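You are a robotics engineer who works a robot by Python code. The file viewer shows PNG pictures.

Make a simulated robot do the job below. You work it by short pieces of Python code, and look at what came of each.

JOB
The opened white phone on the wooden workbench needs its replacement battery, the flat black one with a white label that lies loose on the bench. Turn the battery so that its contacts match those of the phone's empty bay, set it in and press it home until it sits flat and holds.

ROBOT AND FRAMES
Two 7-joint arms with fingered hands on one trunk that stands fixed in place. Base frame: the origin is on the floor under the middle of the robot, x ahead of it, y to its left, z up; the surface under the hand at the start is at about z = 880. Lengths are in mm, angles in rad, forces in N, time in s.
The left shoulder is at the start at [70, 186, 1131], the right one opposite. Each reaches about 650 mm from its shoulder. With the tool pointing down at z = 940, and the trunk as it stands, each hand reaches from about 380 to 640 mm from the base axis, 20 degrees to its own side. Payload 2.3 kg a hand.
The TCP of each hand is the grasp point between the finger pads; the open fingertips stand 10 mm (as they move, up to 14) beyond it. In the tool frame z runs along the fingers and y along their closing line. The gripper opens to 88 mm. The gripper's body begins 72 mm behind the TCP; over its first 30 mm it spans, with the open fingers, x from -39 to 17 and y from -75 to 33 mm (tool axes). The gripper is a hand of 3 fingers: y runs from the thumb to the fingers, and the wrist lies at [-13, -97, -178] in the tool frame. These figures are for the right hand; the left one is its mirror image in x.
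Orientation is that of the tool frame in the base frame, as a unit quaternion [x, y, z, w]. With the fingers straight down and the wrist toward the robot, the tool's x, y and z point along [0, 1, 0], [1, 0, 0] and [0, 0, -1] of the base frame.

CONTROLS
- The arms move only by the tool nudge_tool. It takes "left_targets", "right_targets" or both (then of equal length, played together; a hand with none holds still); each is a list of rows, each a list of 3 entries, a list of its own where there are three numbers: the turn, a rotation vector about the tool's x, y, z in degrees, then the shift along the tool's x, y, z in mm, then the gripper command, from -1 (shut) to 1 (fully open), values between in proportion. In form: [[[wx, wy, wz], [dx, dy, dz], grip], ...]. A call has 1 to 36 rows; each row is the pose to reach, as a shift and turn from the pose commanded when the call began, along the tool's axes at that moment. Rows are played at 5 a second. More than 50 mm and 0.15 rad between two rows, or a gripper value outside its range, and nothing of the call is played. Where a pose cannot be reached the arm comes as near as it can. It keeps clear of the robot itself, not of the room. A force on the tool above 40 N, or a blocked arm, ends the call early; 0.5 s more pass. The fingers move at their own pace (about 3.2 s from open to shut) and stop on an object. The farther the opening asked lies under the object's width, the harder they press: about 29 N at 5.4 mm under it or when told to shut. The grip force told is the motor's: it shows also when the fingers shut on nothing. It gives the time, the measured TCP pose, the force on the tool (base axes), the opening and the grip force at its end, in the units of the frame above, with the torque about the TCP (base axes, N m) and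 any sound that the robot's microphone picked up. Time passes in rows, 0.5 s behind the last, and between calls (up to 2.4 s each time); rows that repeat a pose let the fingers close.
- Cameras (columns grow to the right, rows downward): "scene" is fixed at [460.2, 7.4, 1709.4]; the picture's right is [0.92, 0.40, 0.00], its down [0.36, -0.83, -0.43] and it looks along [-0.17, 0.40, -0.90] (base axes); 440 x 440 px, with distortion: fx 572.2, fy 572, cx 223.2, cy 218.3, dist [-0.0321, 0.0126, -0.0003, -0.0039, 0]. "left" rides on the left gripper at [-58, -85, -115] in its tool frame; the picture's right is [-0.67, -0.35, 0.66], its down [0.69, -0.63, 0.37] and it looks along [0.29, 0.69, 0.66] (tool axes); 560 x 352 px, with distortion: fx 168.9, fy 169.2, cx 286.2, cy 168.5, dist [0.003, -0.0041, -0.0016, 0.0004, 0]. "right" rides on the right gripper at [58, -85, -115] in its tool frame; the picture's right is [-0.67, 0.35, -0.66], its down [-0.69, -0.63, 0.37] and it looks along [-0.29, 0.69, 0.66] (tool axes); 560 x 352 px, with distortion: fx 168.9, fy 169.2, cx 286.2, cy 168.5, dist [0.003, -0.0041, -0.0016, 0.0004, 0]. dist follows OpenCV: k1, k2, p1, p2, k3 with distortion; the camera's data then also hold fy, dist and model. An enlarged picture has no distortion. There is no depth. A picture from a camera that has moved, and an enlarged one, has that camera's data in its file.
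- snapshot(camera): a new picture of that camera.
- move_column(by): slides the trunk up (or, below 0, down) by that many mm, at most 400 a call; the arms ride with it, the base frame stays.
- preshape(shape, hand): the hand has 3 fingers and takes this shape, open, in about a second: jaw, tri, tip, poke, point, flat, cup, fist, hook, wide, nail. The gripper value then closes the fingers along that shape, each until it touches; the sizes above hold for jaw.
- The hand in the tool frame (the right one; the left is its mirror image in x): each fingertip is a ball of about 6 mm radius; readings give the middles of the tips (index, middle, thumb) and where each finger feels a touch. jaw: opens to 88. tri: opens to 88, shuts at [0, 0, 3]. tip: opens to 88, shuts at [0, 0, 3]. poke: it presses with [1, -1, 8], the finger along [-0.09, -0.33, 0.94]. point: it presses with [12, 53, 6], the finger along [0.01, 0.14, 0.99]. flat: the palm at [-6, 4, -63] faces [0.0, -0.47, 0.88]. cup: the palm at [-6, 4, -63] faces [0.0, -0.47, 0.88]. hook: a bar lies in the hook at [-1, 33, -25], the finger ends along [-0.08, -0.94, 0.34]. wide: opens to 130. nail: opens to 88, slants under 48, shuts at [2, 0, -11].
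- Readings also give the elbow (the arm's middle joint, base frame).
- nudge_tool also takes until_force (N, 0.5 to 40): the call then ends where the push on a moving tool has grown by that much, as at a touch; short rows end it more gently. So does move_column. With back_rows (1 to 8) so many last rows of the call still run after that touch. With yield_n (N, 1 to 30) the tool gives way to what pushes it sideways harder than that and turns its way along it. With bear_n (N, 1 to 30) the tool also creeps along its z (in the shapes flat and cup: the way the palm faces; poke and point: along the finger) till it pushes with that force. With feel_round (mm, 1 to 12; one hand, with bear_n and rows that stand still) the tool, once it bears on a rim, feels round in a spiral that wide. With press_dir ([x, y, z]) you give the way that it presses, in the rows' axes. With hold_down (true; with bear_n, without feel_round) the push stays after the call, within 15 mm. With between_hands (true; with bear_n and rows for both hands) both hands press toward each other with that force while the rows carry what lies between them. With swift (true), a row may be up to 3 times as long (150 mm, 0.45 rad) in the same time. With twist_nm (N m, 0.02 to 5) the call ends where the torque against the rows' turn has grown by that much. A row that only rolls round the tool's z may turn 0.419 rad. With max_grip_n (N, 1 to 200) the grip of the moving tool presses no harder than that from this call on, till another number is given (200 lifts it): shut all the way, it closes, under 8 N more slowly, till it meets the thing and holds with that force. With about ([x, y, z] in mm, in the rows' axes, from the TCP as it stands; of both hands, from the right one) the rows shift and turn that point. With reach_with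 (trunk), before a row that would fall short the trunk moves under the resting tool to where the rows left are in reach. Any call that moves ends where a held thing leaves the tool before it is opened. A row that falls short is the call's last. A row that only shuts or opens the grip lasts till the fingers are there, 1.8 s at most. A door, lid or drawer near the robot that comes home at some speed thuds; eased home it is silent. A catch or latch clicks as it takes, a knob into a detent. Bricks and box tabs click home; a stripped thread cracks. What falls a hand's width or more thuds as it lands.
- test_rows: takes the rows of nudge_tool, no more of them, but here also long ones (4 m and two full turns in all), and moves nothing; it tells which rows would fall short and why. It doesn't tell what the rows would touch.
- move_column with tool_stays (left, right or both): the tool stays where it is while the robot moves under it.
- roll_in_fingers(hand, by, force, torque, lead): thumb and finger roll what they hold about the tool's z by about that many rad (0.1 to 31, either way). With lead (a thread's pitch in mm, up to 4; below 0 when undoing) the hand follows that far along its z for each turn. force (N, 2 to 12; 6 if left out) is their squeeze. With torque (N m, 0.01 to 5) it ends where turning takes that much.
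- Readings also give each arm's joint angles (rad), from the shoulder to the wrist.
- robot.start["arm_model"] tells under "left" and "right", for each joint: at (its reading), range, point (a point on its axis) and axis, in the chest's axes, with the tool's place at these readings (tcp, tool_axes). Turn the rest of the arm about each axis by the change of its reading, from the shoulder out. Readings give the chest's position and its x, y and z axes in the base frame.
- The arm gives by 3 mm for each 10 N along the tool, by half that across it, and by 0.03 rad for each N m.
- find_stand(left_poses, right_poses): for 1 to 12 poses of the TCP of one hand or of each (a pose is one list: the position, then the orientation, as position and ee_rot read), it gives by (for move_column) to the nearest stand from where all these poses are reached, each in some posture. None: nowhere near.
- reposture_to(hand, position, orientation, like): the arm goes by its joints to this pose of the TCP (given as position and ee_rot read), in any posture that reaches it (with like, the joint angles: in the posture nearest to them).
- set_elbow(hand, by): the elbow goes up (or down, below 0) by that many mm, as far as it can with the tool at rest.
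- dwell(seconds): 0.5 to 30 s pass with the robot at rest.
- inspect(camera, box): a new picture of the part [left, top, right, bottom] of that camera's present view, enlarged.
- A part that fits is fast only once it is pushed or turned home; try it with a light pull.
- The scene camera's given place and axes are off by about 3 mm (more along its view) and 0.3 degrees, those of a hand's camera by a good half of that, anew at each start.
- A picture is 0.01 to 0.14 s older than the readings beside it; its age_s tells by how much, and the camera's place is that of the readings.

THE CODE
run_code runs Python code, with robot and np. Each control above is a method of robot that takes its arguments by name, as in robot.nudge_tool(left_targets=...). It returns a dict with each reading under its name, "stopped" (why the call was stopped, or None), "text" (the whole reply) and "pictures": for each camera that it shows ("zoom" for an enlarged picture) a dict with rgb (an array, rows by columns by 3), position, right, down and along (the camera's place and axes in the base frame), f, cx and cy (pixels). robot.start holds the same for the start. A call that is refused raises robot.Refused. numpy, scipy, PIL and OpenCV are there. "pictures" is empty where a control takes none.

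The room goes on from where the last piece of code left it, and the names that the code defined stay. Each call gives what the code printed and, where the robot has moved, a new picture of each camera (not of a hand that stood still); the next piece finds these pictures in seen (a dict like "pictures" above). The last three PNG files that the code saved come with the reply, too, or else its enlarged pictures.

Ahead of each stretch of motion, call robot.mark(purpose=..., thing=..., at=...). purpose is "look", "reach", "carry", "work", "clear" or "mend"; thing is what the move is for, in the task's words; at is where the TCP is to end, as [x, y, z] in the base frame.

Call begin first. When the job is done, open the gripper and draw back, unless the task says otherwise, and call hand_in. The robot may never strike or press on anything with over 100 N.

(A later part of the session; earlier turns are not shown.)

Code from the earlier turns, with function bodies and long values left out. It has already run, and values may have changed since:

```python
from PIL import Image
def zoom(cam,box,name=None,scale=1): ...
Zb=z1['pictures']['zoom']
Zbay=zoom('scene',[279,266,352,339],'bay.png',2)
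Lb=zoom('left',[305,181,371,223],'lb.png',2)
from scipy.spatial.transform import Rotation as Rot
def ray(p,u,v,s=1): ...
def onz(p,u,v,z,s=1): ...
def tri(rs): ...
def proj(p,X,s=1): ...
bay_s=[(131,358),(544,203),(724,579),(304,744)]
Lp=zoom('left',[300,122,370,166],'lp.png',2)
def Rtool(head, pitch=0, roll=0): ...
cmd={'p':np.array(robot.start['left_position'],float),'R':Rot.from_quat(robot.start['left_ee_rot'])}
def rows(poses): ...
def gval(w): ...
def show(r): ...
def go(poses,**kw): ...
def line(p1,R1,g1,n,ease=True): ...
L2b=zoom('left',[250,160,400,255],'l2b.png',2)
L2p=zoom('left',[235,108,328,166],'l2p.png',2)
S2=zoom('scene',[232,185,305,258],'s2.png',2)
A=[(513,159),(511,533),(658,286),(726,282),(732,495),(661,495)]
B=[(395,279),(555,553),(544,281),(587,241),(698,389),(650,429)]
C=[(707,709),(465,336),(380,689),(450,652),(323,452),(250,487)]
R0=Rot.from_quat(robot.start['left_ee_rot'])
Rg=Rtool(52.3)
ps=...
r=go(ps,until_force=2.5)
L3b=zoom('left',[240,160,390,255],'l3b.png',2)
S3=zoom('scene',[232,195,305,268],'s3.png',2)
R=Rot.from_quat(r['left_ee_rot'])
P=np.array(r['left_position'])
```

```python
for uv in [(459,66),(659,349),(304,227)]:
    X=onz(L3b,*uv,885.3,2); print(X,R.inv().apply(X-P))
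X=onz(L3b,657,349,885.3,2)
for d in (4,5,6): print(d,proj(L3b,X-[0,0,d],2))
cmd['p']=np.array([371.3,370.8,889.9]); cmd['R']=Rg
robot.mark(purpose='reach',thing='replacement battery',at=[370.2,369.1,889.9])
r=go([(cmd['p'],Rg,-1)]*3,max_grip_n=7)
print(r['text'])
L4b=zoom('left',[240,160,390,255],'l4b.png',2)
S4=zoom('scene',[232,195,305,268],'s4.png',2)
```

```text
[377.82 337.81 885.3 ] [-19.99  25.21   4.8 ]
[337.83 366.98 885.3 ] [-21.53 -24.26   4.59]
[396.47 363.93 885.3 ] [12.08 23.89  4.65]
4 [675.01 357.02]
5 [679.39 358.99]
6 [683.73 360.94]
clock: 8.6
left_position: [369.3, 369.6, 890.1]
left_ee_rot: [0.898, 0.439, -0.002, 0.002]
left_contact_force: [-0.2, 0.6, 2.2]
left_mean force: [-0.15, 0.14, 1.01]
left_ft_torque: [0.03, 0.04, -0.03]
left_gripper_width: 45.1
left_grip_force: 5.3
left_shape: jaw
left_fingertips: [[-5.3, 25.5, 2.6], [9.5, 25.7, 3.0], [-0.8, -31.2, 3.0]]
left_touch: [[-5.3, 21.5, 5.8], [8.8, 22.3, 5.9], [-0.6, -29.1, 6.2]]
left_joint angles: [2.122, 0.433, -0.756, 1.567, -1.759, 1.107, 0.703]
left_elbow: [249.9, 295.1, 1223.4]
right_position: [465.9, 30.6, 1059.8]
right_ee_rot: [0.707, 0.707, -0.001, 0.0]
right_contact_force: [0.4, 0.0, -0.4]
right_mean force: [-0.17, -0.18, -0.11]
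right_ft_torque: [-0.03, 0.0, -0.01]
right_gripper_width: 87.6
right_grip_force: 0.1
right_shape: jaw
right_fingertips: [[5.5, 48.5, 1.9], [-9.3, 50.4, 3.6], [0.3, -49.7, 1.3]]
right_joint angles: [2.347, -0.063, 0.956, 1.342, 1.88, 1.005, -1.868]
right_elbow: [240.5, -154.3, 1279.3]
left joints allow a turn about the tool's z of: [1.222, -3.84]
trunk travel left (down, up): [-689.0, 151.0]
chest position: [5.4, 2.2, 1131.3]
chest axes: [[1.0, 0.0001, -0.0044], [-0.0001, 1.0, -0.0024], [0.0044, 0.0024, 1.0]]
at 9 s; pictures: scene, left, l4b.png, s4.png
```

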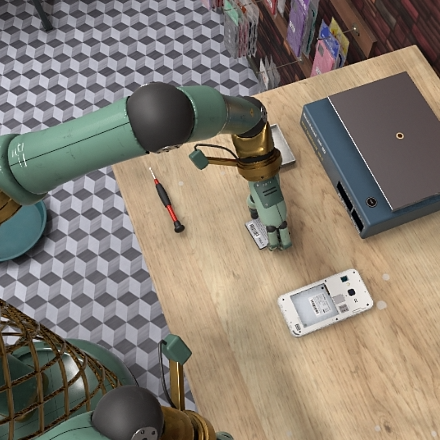

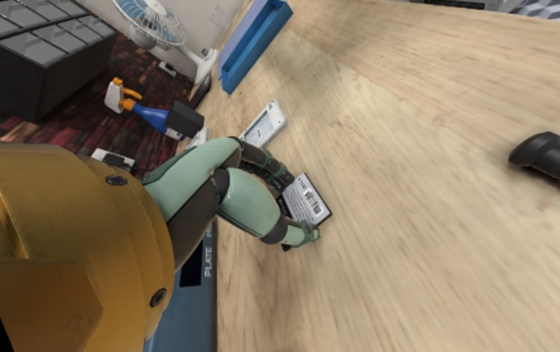

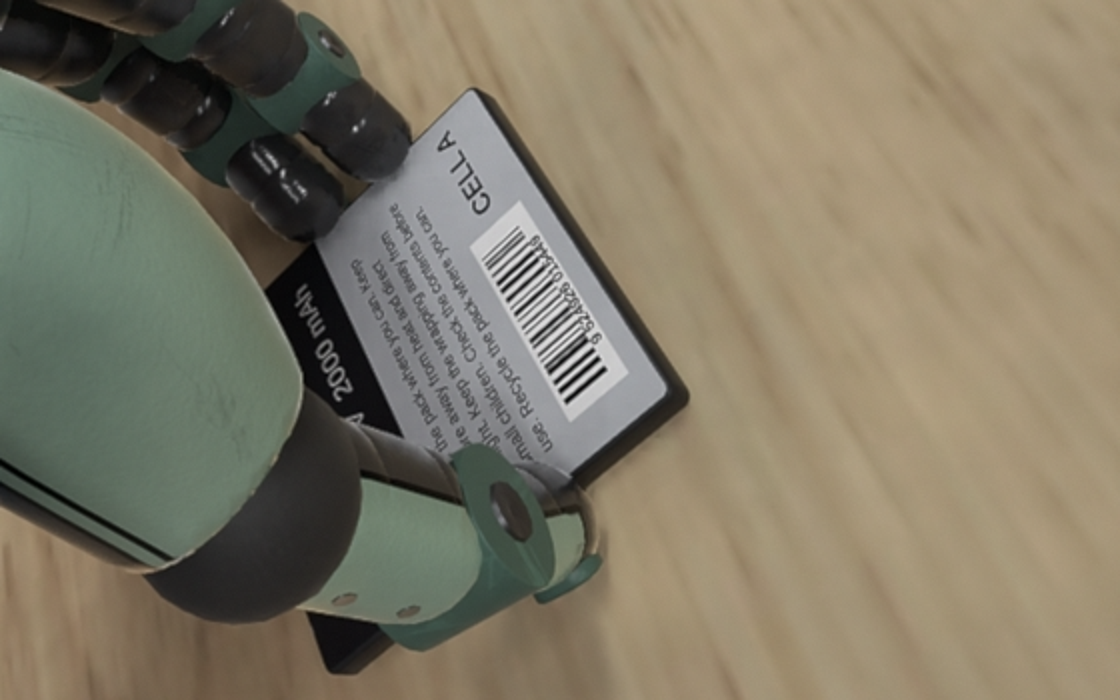

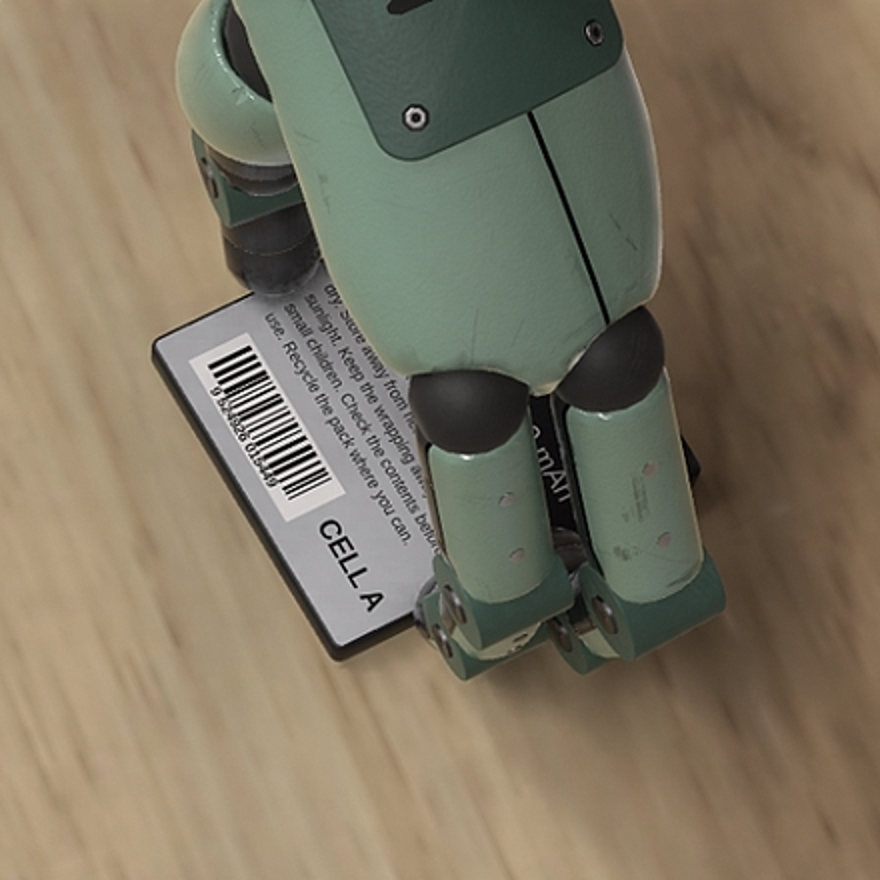

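```python
robot.mark(purpose='carry',thing='replacement battery',at=[370,369.5,905])
p0=cmd['p'].copy()
r=go([(p0+[0,0,dz],Rg,-1) for dz in (2,6,11,15)])
show(r); print(r.get('left_touch')); print(r['text'][-300:])
L5b=zoom('left',[240,160,390,255],'l5b.png',2)
S5=zoom('scene',[232,195,305,268],'s5.png',2)
```

```text
stopped stopped in row 4 (left hand): the held thing left the tool; the commanded pose is now the measured one
clock 9.7
left_position [369.9, 369.8, 904.3]
left_ee_rot [0.898, 0.439, -0.002, 0.002]
left_contact_force [0.4, -0.1, 1.1]
left_ft_torque [0.03, 0.01, -0.02]
left_gripper_width 23.5
left_grip_force 0.0
left_fingertips [[-5.1, 15.4, 3.1], [9.1, 17.4, 3.2], [0.0, -18.6, 1.8]]
None
he tool's z of: [1.222, -4.014]
trunk travel left (down, up): [-689.0, 151.0]
chest position: [5.6, 2.8, 1130.6]
chest axes: [[1.0, -0.0001, -0.0048], [0.0001, 1.0, -0.0027], [0.0048, 0.0027, 1.0]]
stopped in row 4 (left hand): the held thing left the tool; the commanded pose is now the measured one
at 10 s; pictures: scene, left, l5b.png, s5.png
```

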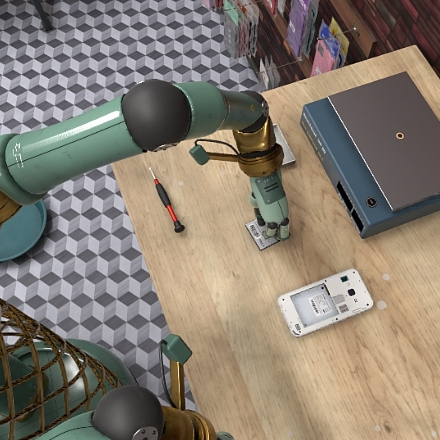

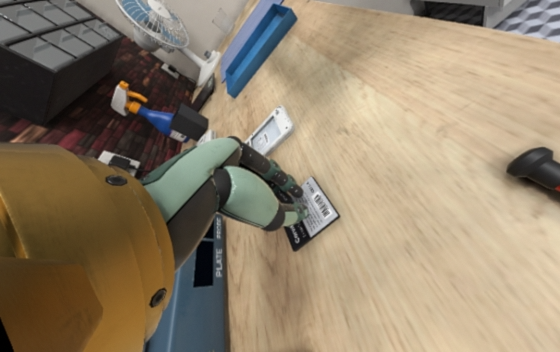

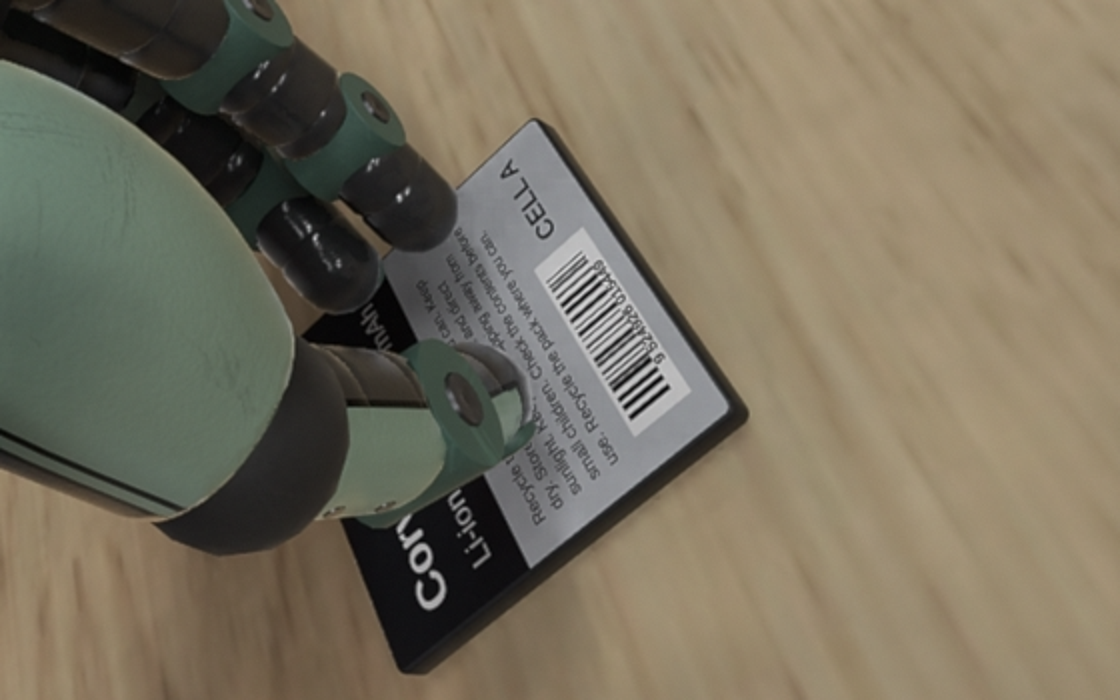

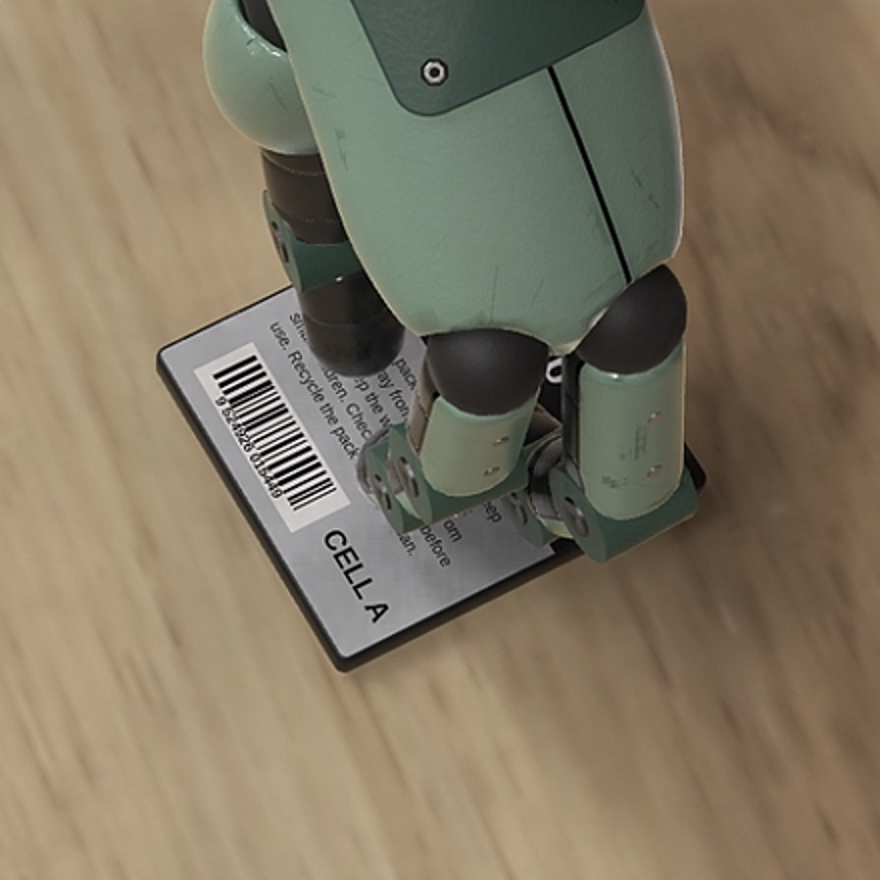

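```python
cs=np.array([onz(L5b,*uv,884.3,2) for uv in [(534,115),(737,401),(402,676)]])
print(cs, np.linalg.norm(cs[0]-cs[1]),np.linalg.norm(cs[2]-cs[1]))
cb=(cs[0]+cs[2])/2; print(cb, np.degrees(np.arctan2(*(cs[2]-cs[1])[1::-1])), np.degrees(np.arctan2(*(cs[1]-cs[0])[1::-1]))-90)
robot.mark(purpose='mend',thing='replacement battery',at=[float(cb[0]),float(cb[1]),898])
r=robot.preshape(shape='nail',hand='left'); show(r)
cmd['g']=1
u=np.array([np.cos(np.radians(52.3)),np.sin(np.radians(52.3)),0])
tgt=np.r_[(cb-2*u)[:2],898]
r=go(line(tgt,Rg,gval(57),6,ease=False)); show(r)
L6b=zoom('left',[240,160,390,255],'l6b.png',2)
S6=zoom('scene',[232,195,305,268],'s6.png',2)
```

```text
[[375.95 340.34 884.3 ]
 [336.37 370.16 884.3 ]
 [369.58 414.39 884.3 ]] 49.55800087779255 55.30511280171596
[372.76 377.37 884.3 ] 53.10030202339847 53.01175610980806
stopped None
clock 11.2
left_position [370.1, 370.0, 904.1]
left_ee_rot [0.898, 0.439, -0.002, 0.002]
left_contact_force [0.2, 0.6, -0.1]
left_ft_torque [0.01, -0.01, 0.0]
left_gripper_width 79.5
left_grip_force 0.2
left_fingertips [[-1.4, 42.8, 3.4], [8.5, -5.3, -36.7], [-1.7, -47.3, 2.6]]
stopped None
clock 13.1
left_position [372.3, 375.9, 897.7]
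left_ee_rot [0.898, 0.439, -0.002, 0.002]
left_contact_force [0.4, -0.2, -0.5]
left_ft_torque [0.03, -0.02, 0.03]
left_gripper_width 58.6
left_grip_force 0.0
left_fingertips [[-0.5, 33.8, -4.9], [8.1, -3.5, -40.3], [-1.7, -34.0, -4.8]]
at 13 s; pictures: scene, left, l6b.png, s6.png
```

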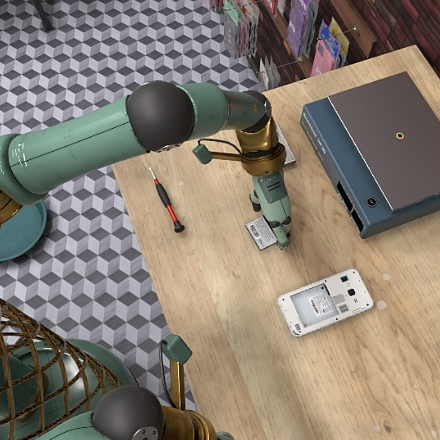

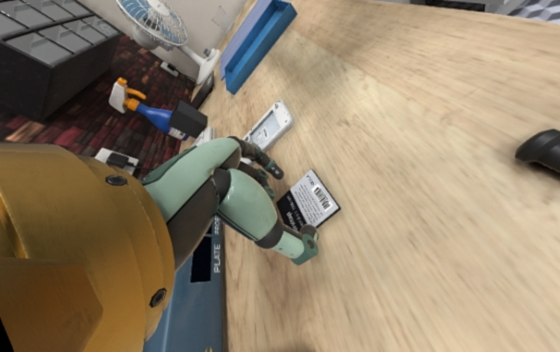

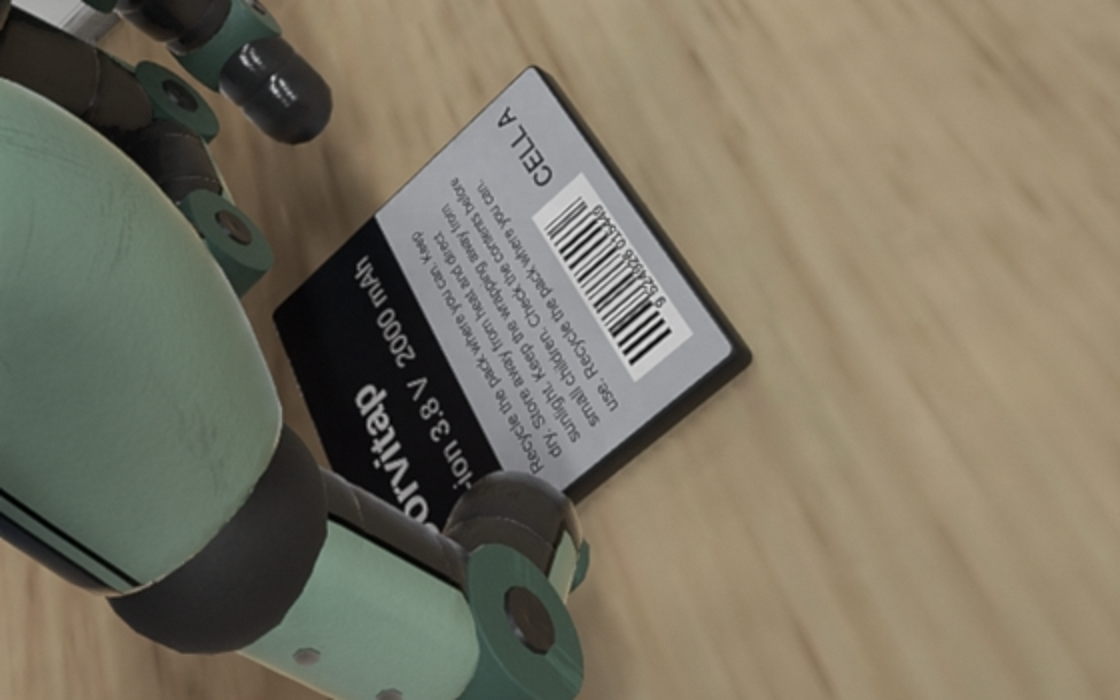

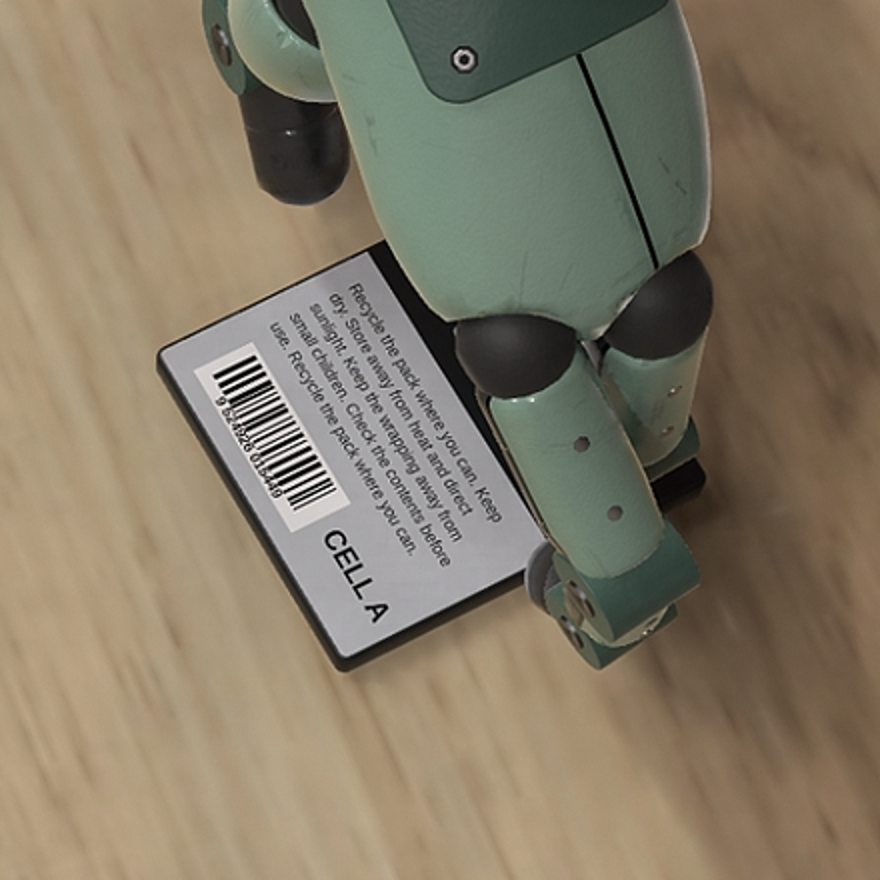

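```python
E=zoom('left',[272,196,312,222],'e.png',2)
T=zoom('left',[300,216,350,248],'t.png',2)
Image.fromarray(L5b['rgb'][245:350,140:250]).resize((880,840),Image.BICUBIC).save('e5.png')
R=Rot.from_quat(r['left_ee_rot']);P=np.array(r['left_position'])
cs=np.array([onz(L6b,*uv,884.3,2) for uv in [(531,63),(739,346),(271,313)]])
print(cs); print(R.inv().apply(cs-P)); print(R.inv().apply((cs[1]+cs[2])/2-P))
for tp in r['left_fingertips']:
    X=P+R.apply(tp); print(X,proj(L6b,X,2),proj(S6,X,2))
```

```text
[[376.62 340.46 884.3 ]
 [336.86 370.72 884.3 ]
 [409.91 383.79 884.3 ]]
[[-25.24  25.16  13.58]
 [-25.79 -24.81  13.49]
 [ 29.4   24.81  13.29]]
[ 1.81  0.   13.39]
[398.67 354.77 902.66] [301.18  96.89] [538.5  580.92]
[374.59 384.66 937.95] [125.52 271.97] [468.93 197.65]
[344.43 395.47 902.45] [527.07 527.23] [264.32 167.27]
at 13 s; pictures: e.png, t.png, e5.png
```

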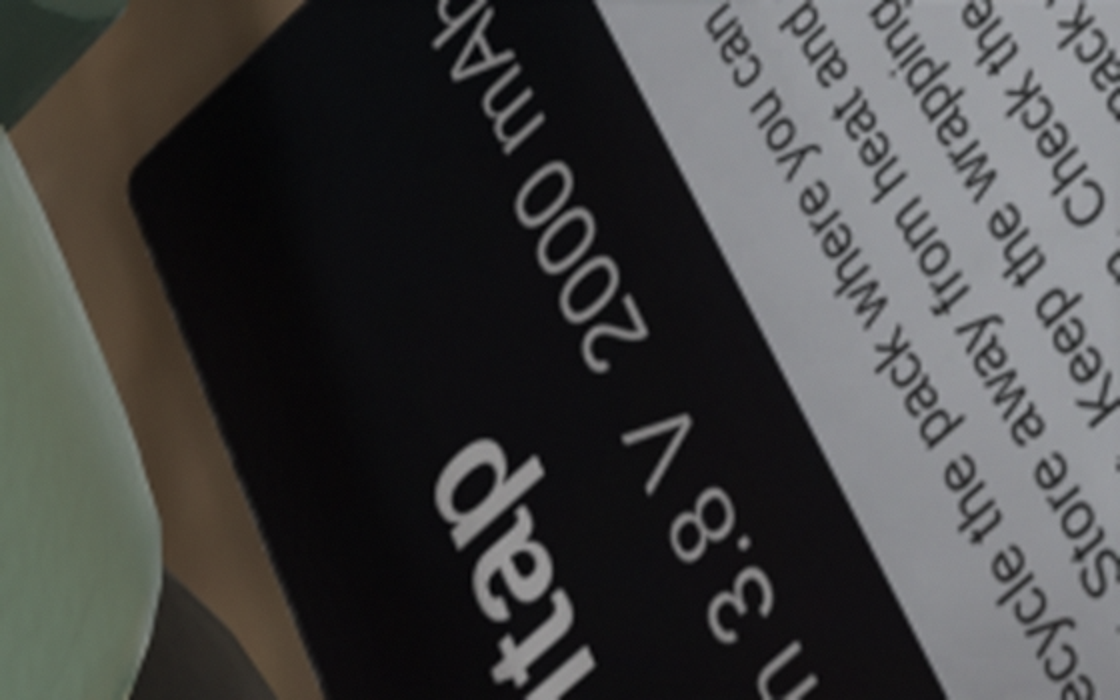

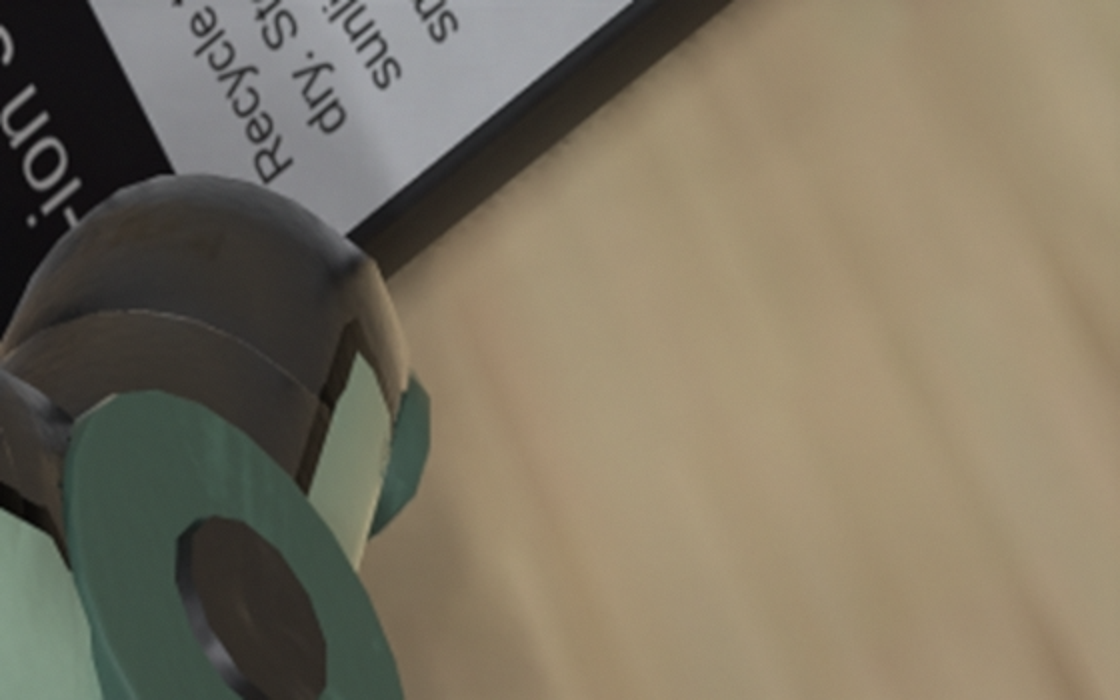

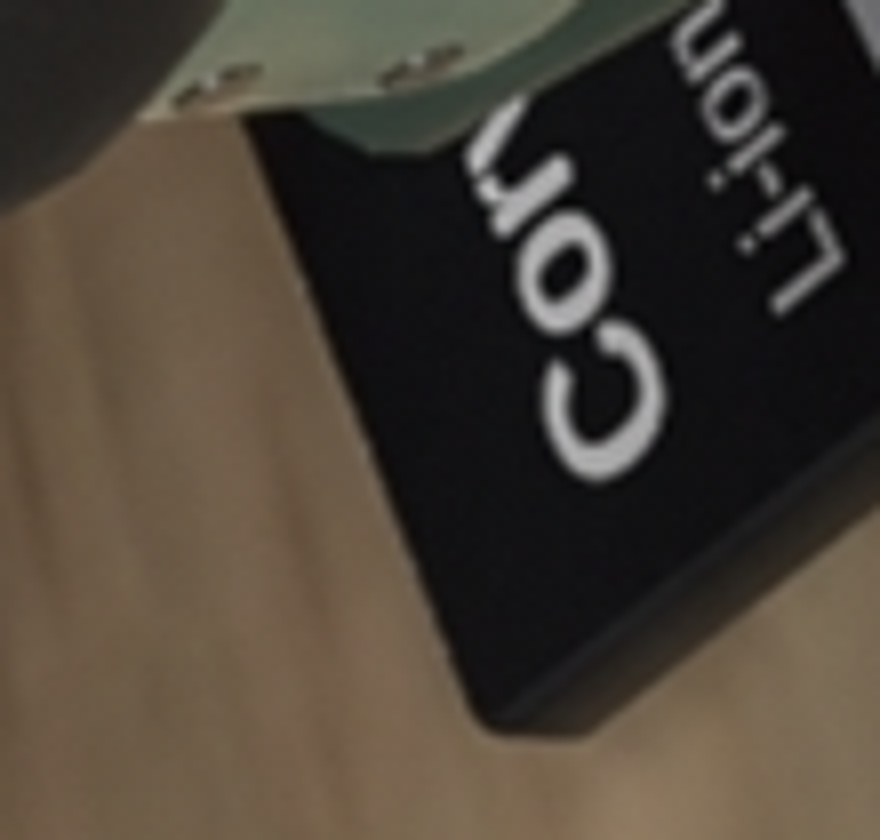

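```python
robot.mark(purpose='mend',thing='replacement battery',at=[372.3,375.9,880.5])
p0=cmd['p'].copy()
ps=[(np.r_[p0[:2],z],Rg,gval(54)) for z in [894,890,887,885.5,884.5,883.5,882.5,881.5,880.5,879.5,878.5,877.5,876.5,875.5]]
r=go(ps,until_force=2.5); show(r); print(r.get('left_touch'))
cmd['p']=np.r_[p0[:2],r['left_position'][2]]; cmd['R']=Rg
L7b=zoom('left',[240,160,390,255],'l7b.png',2)
S7=zoom('scene',[232,195,305,268],'s7.png',2)
```

```text
stopped stopped in row 12 (left hand): the force on the tool changed by as much as was asked; the commanded pose now lies on the row's line, as far along as the tool got
clock 16.1
left_position [372.6, 374.3, 879.0]
left_ee_rot [0.898, 0.44, -0.002, 0.002]
left_contact_force [0.1, 0.4, 1.1]
left_ft_torque [-0.06, -0.01, 0.01]
left_gripper_width 54.2
left_grip_force 0.0
left_fingertips [[0.5, 33.3, -6.6], [8.1, -3.5, -40.3], [0.2, -33.1, -8.2]]
[[-2.4, 33.2, -0.3], None, None]
at 16 s; pictures: scene, left, l7b.png, s7.png
```

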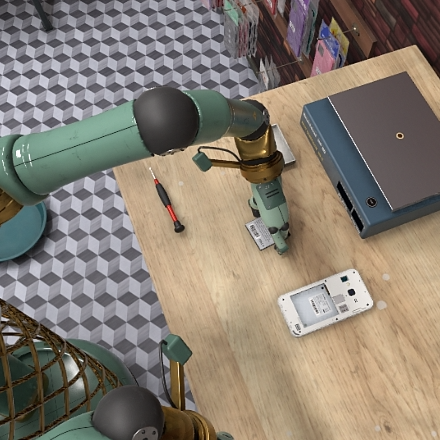

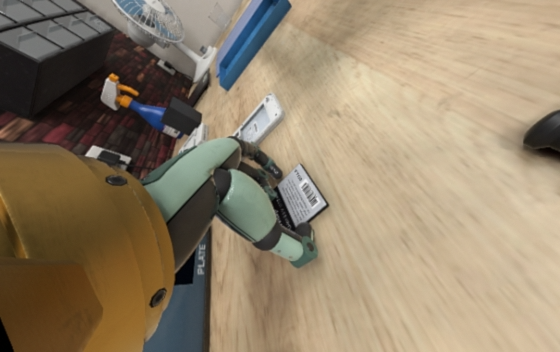

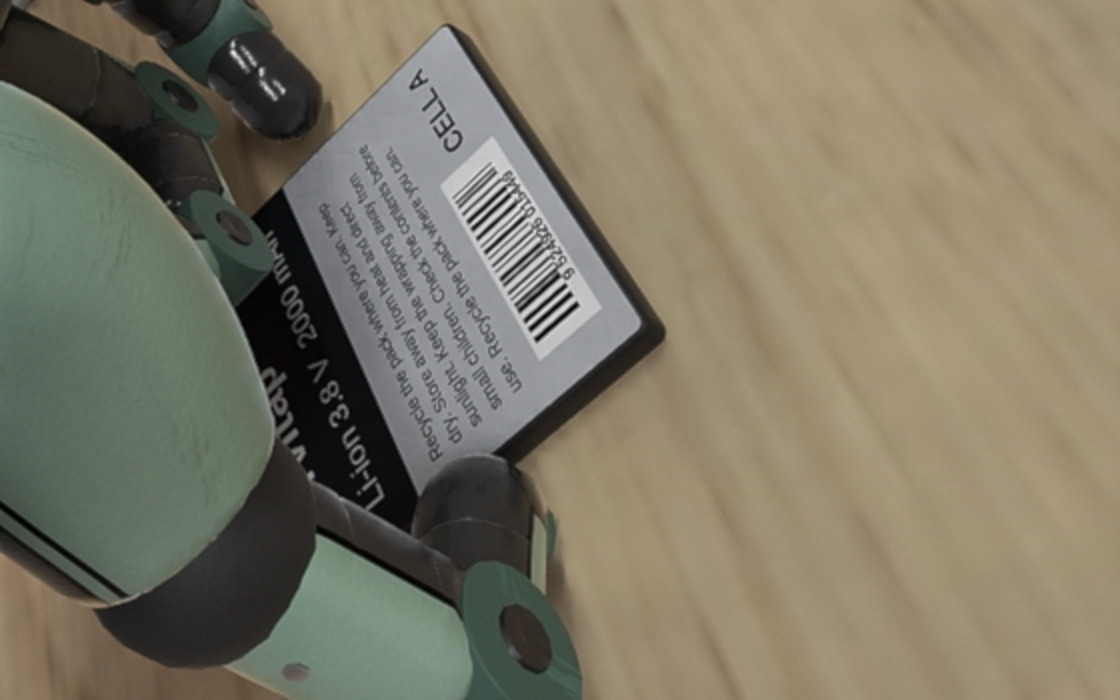

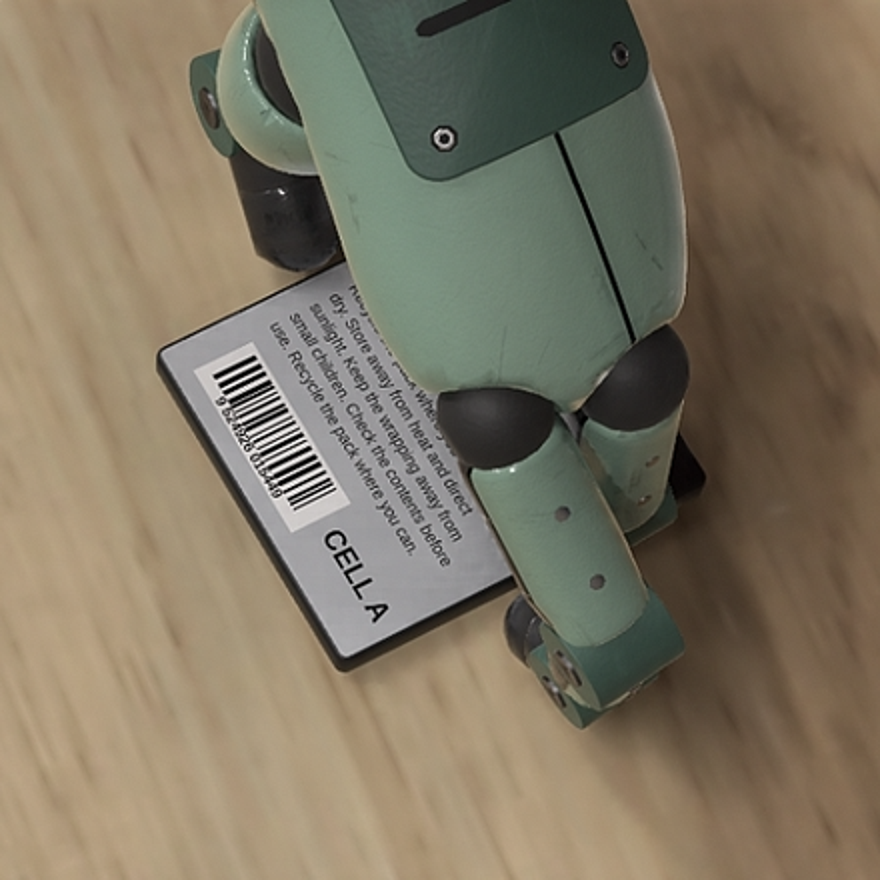

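```python
robot.mark(purpose='mend',thing='replacement battery',at=[372.6,374.3,877])
p0=cmd['p'].copy()
ps=[(p0,Rg,gval(54))]*3+[(p0-[0,0,dz],Rg,-1) for dz in (0.5,1.0,1.3,1.3,1.3,1.3)]
r=go(ps,bear_n=4,max_grip_n=5); print(r['text'])
L8b=zoom('left',[240,160,390,255],'l8b.png',2)
S8=zoom('scene',[232,195,305,268],'s8.png',2)
```

```text
clock: 19.1
left_position: [371.5, 373.9, 878.0]
left_ee_rot: [0.898, 0.44, -0.002, 0.001]
left_contact_force: [0.9, 0.9, 3.1]
left_mean force: [-0.35, 1.24, 4.2]
left_ft_torque: [-0.01, 0.0, 0.0]
left_gripper_width: 44.4
left_grip_force: 5.6
left_shape: nail
left_fingertips: [[-0.2, 29.5, -11.2], [8.2, -2.4, -47.2], [-1.4, -27.8, -11.2]]
left_touch: [[2.0, 27.1, -5.9], -, [1.5, -24.3, -6.1]]
left_joint angles: [2.066, 0.461, -0.73, 1.517, -1.742, 1.103, 0.698]
left_elbow: [252.6, 299.9, 1208.7]
right_position: [466.1, 30.9, 1059.8]
right_ee_rot: [0.707, 0.707, -0.001, 0.0]
right_contact_force: [0.4, -1.0, -1.1]
right_mean force: [0.16, 0.16, 0.28]
right_ft_torque: [0.0, -0.01, 0.03]
right_gripper_width: 87.6
right_grip_force: 0.0
right_shape: jaw
right_fingertips: [[5.5, 48.5, 1.9], [-9.3, 50.4, 3.6], [0.3, -49.7, 1.3]]
right_joint angles: [2.347, -0.063, 0.956, 1.34, 1.88, 1.005, -1.869]
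right_elbow: [241.6, -154.8, 1279.9]
left joints allow a turn about the tool's z of: [1.047, -3.84]
trunk travel left (down, up): [-689.0, 151.0]
chest position: [5.2, 3.3, 1133.0]
chest axes: [[1.0, -0.0001, -0.0043], [0.0, 1.0, -0.0028], [0.0043, 0.0028, 1.0]]
at 19 s; pictures: scene, left, l8b.png, s8.png
```

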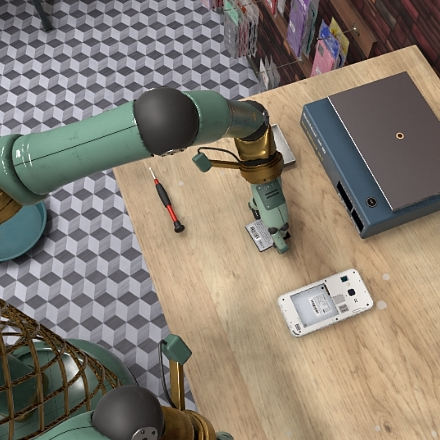

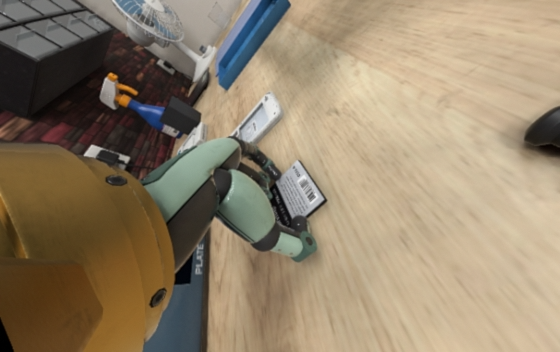

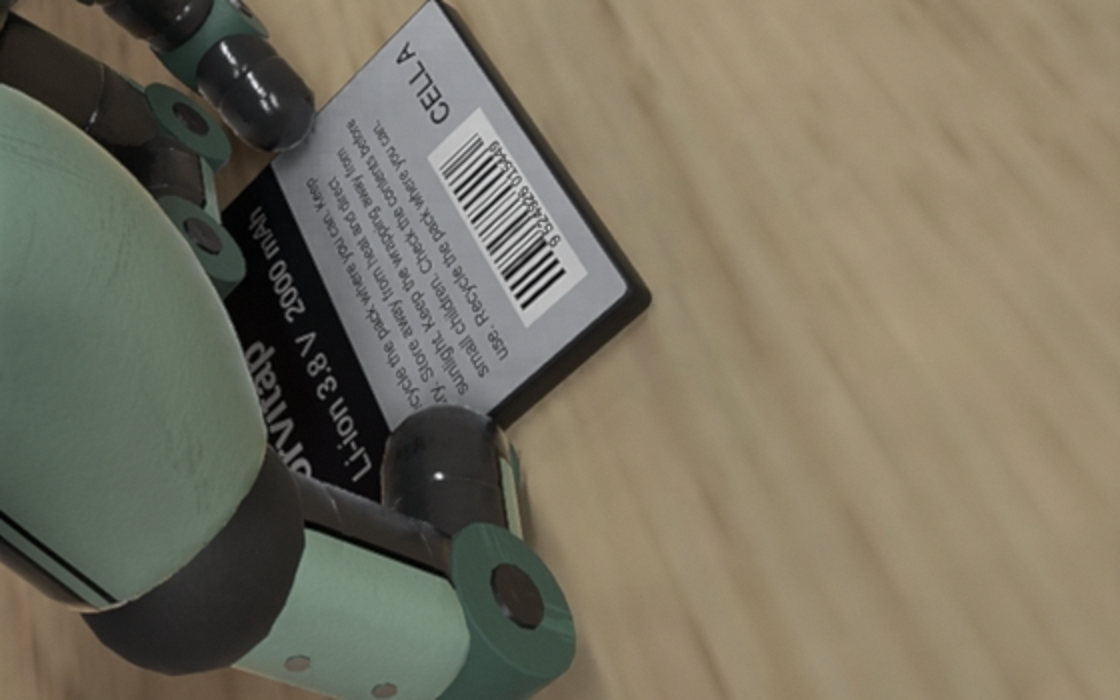

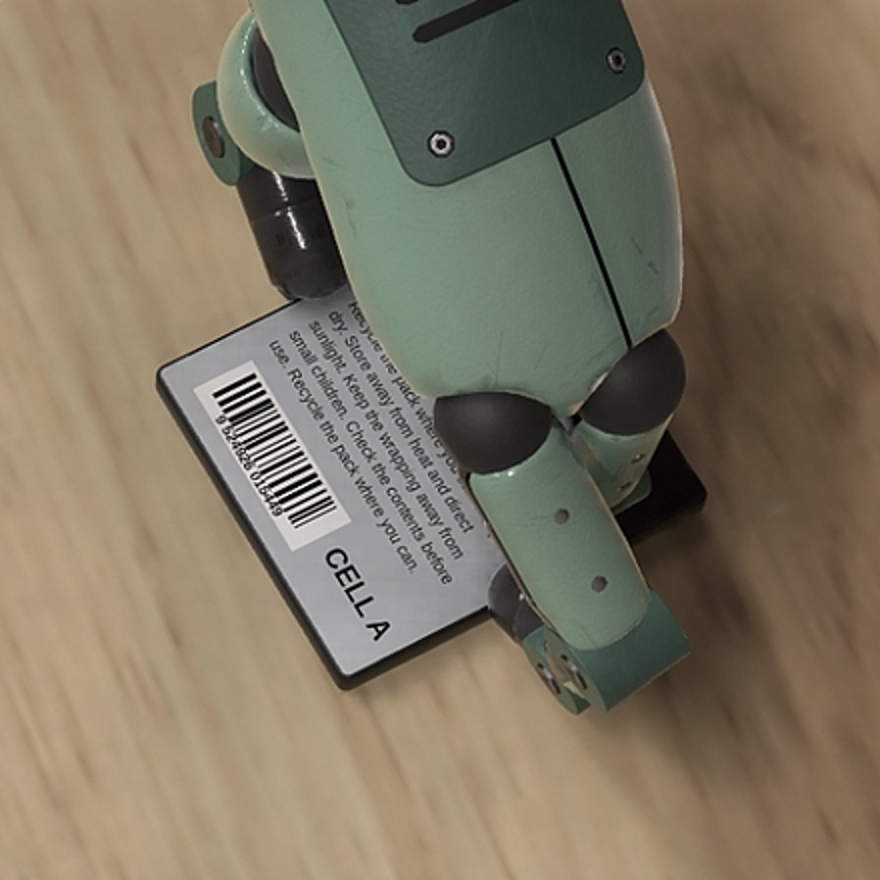

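```python
robot.mark(purpose='mend',thing='replacement battery',at=[372,373.5,876])
p0=cmd['p'].copy(); yv=Rg.apply([0,1,0])
ps=[(p0+0.7*yv,Rg,gval(51))]*2+[(p0+0.7*yv-[0,0,1],Rg,gval(51))]*5
r=go(ps,bear_n=6); show(r); print(r.get('left_touch'),r.get('left_mean force'))
L9b=zoom('left',[240,155,390,250],'l9b.png',2)
S9=zoom('scene',[232,195,305,268],'s9.png',2)
```

```text
stopped None
clock 21.1
left_position [372.9, 374.6, 878.5]
left_ee_rot [0.898, 0.44, 0.001, 0.004]
left_contact_force [-1.8, 1.5, 7.8]
left_ft_torque [-0.19, -0.17, 0.04]
left_gripper_width 51.4
left_grip_force 0.0
left_fingertips [[0.3, 31.8, -7.1], [8.2, -2.4, -47.2], [-0.9, -31.6, -10.0]]
[[-2.9, 31.1, -1.1], None, None] [-0.44, 1.78, 7.31]
at 21 s; pictures: scene, left, l9b.png, s9.png
```

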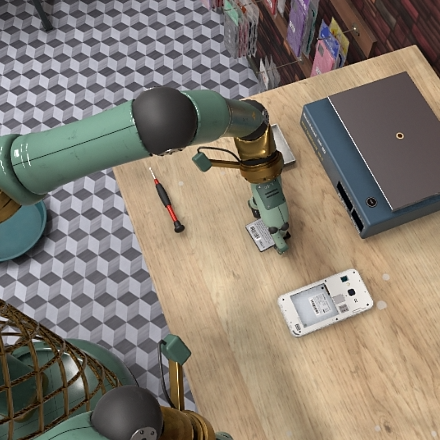

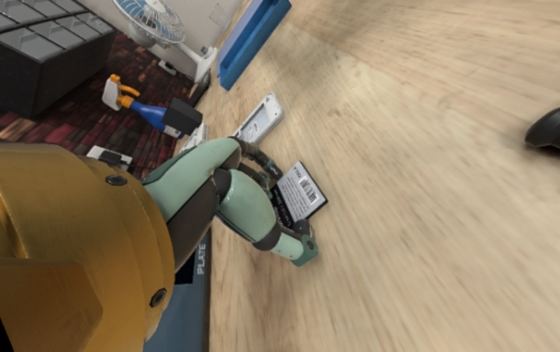

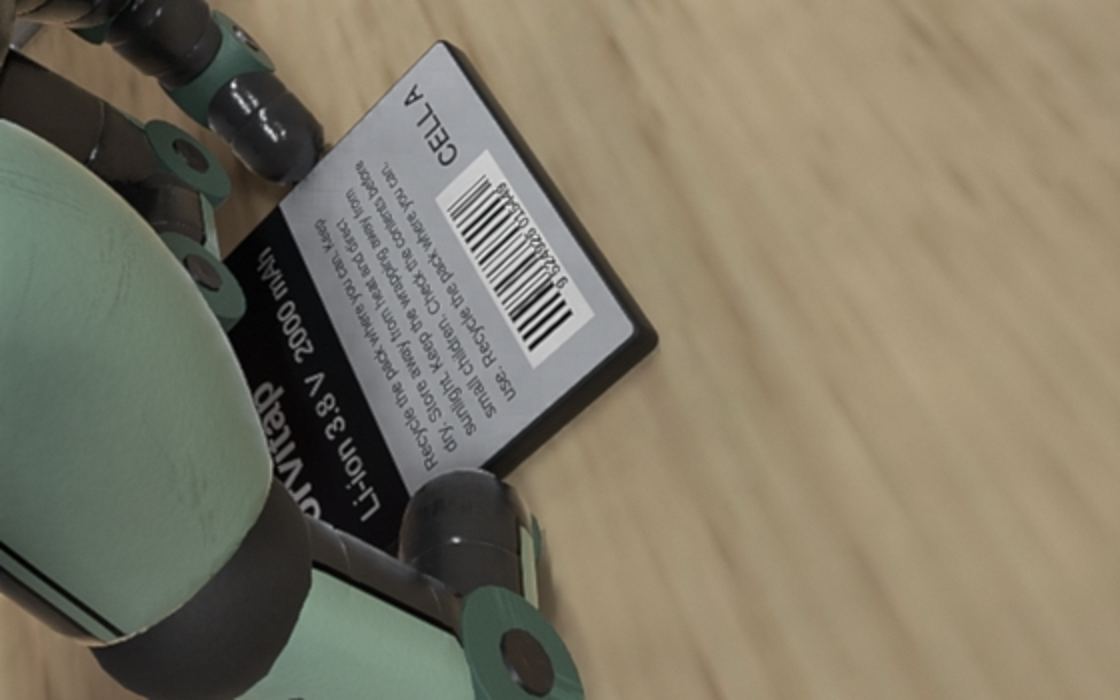

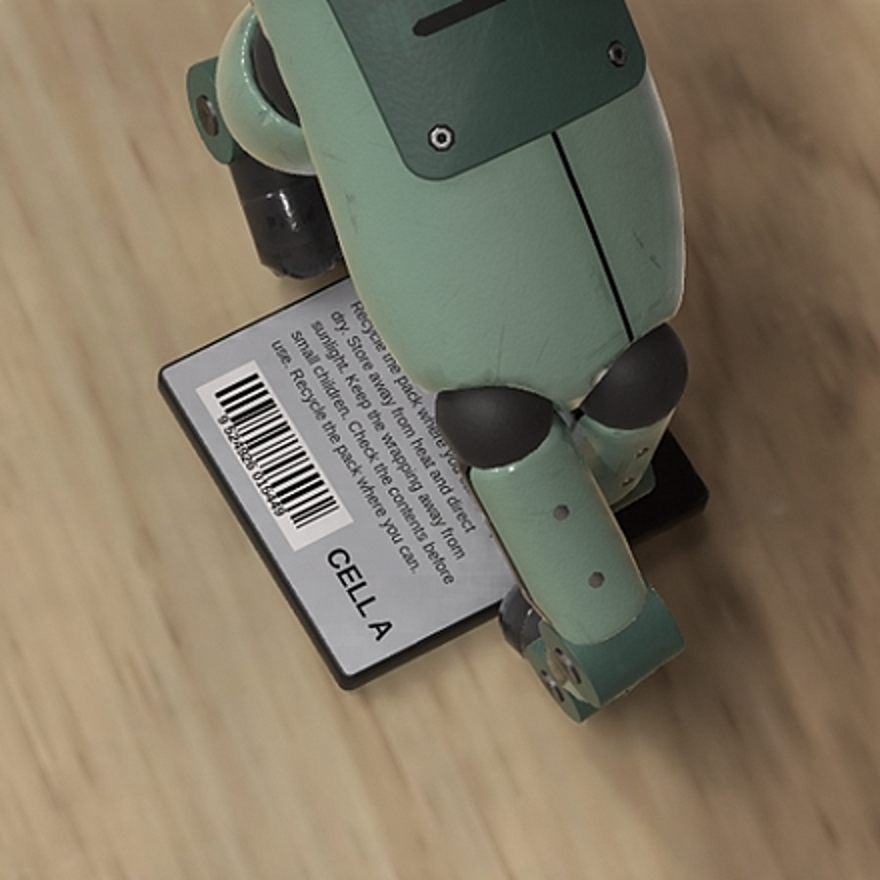

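```python
robot.mark(purpose='mend',thing='replacement battery',at=[372.9,374.3,875])
p0=cmd['p'].copy()
ps=[(p0+0.3*yv-[0,0,1.0],Rg,gval(51))]+[(p0+0.5*yv-[0,0,2.2],Rg,-1)]*4
r=go(ps,max_grip_n=5); show(r); print(r.get('left_touch'),r.get('left_mean force'))
L10b=zoom('left',[240,150,390,245],'l10b.png',2)
S10=zoom('scene',[232,195,305,268],'s10.png',2)
```

```text
stopped None
clock 22.4
left_position [374.3, 373.9, 876.2]
left_ee_rot [0.898, 0.439, 0.0, 0.002]
left_contact_force [0.7, -0.4, 4.7]
left_ft_torque [-0.01, -0.01, 0.02]
left_gripper_width 45.8
left_grip_force 4.9
left_fingertips [[-0.9, 29.3, -10.0], [8.3, -3.4, -44.4], [-0.1, -27.7, -11.3]]
[[-0.7, 27.7, -8.0], None, [-0.1, -24.3, -8.1]] [0.48, -0.62, 5.52]
at 22 s; pictures: scene, left, l10b.png, s10.png
```

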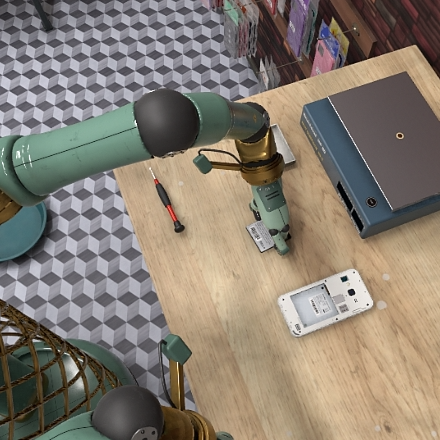

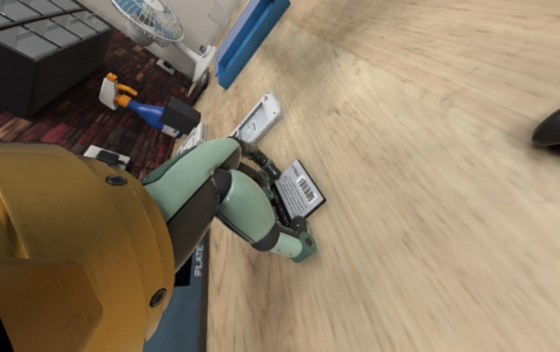

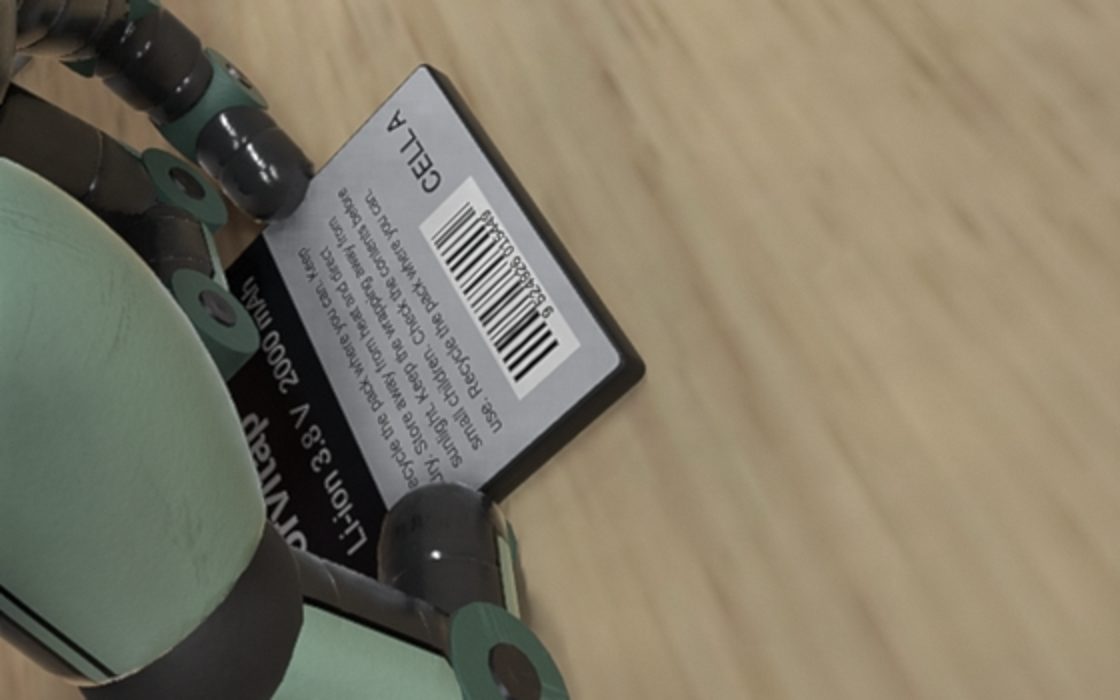

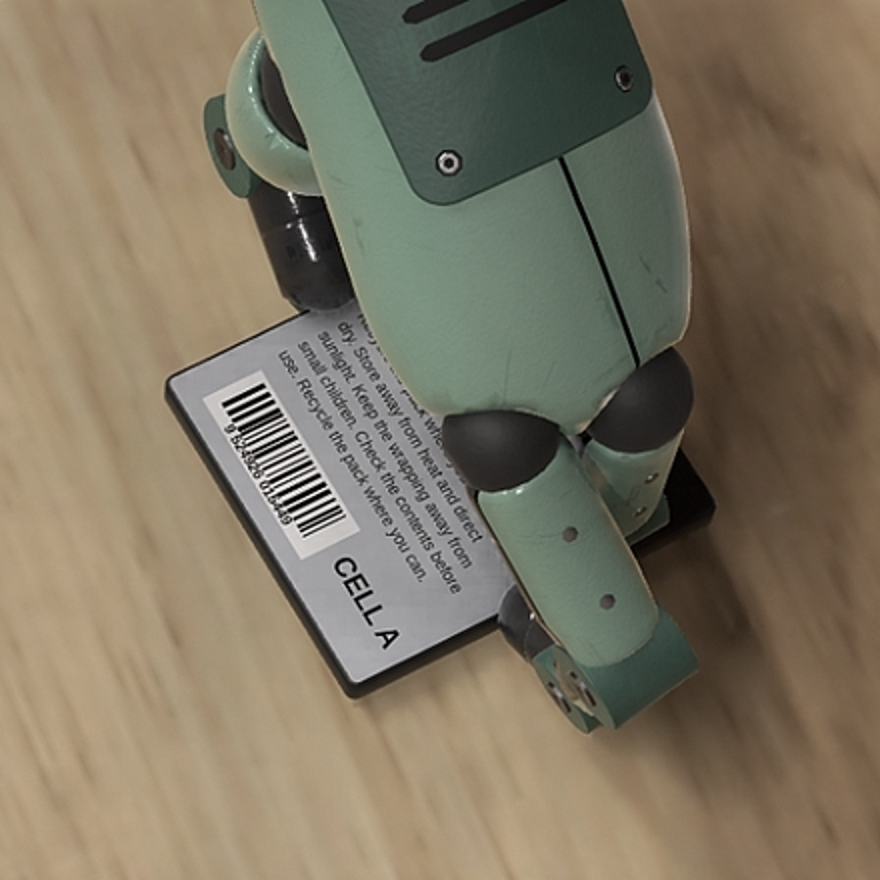

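```python
robot.mark(purpose='carry',thing='replacement battery',at=[374,374,898])
p0=cmd['p'].copy()
r=go([(p0+[0,0,dz],Rg,-1) for dz in (3,10,18,24)])
show(r); print(r.get('left_touch'))
L11b=zoom('left',[240,150,390,245],'l11b.png',2)
S11=zoom('scene',[232,190,305,263],'s11.png',2)
```

```text
stopped stopped in row 4 (left hand): the held thing left the tool; the commanded pose is now the measured one
clock 23.7
left_position [373.1, 374.5, 898.0]
left_ee_rot [0.898, 0.44, -0.002, -0.001]
left_contact_force [0.0, 0.3, 0.3]
left_ft_torque [-0.05, -0.01, -0.05]
left_gripper_width 35.2
left_grip_force 0.1
left_fingertips [[-0.4, 22.6, -11.0], [7.3, -2.7, -43.6], [-0.3, -22.9, -12.3]]
None
at 25 s; pictures: scene, left, l11b.png, s11.png
```

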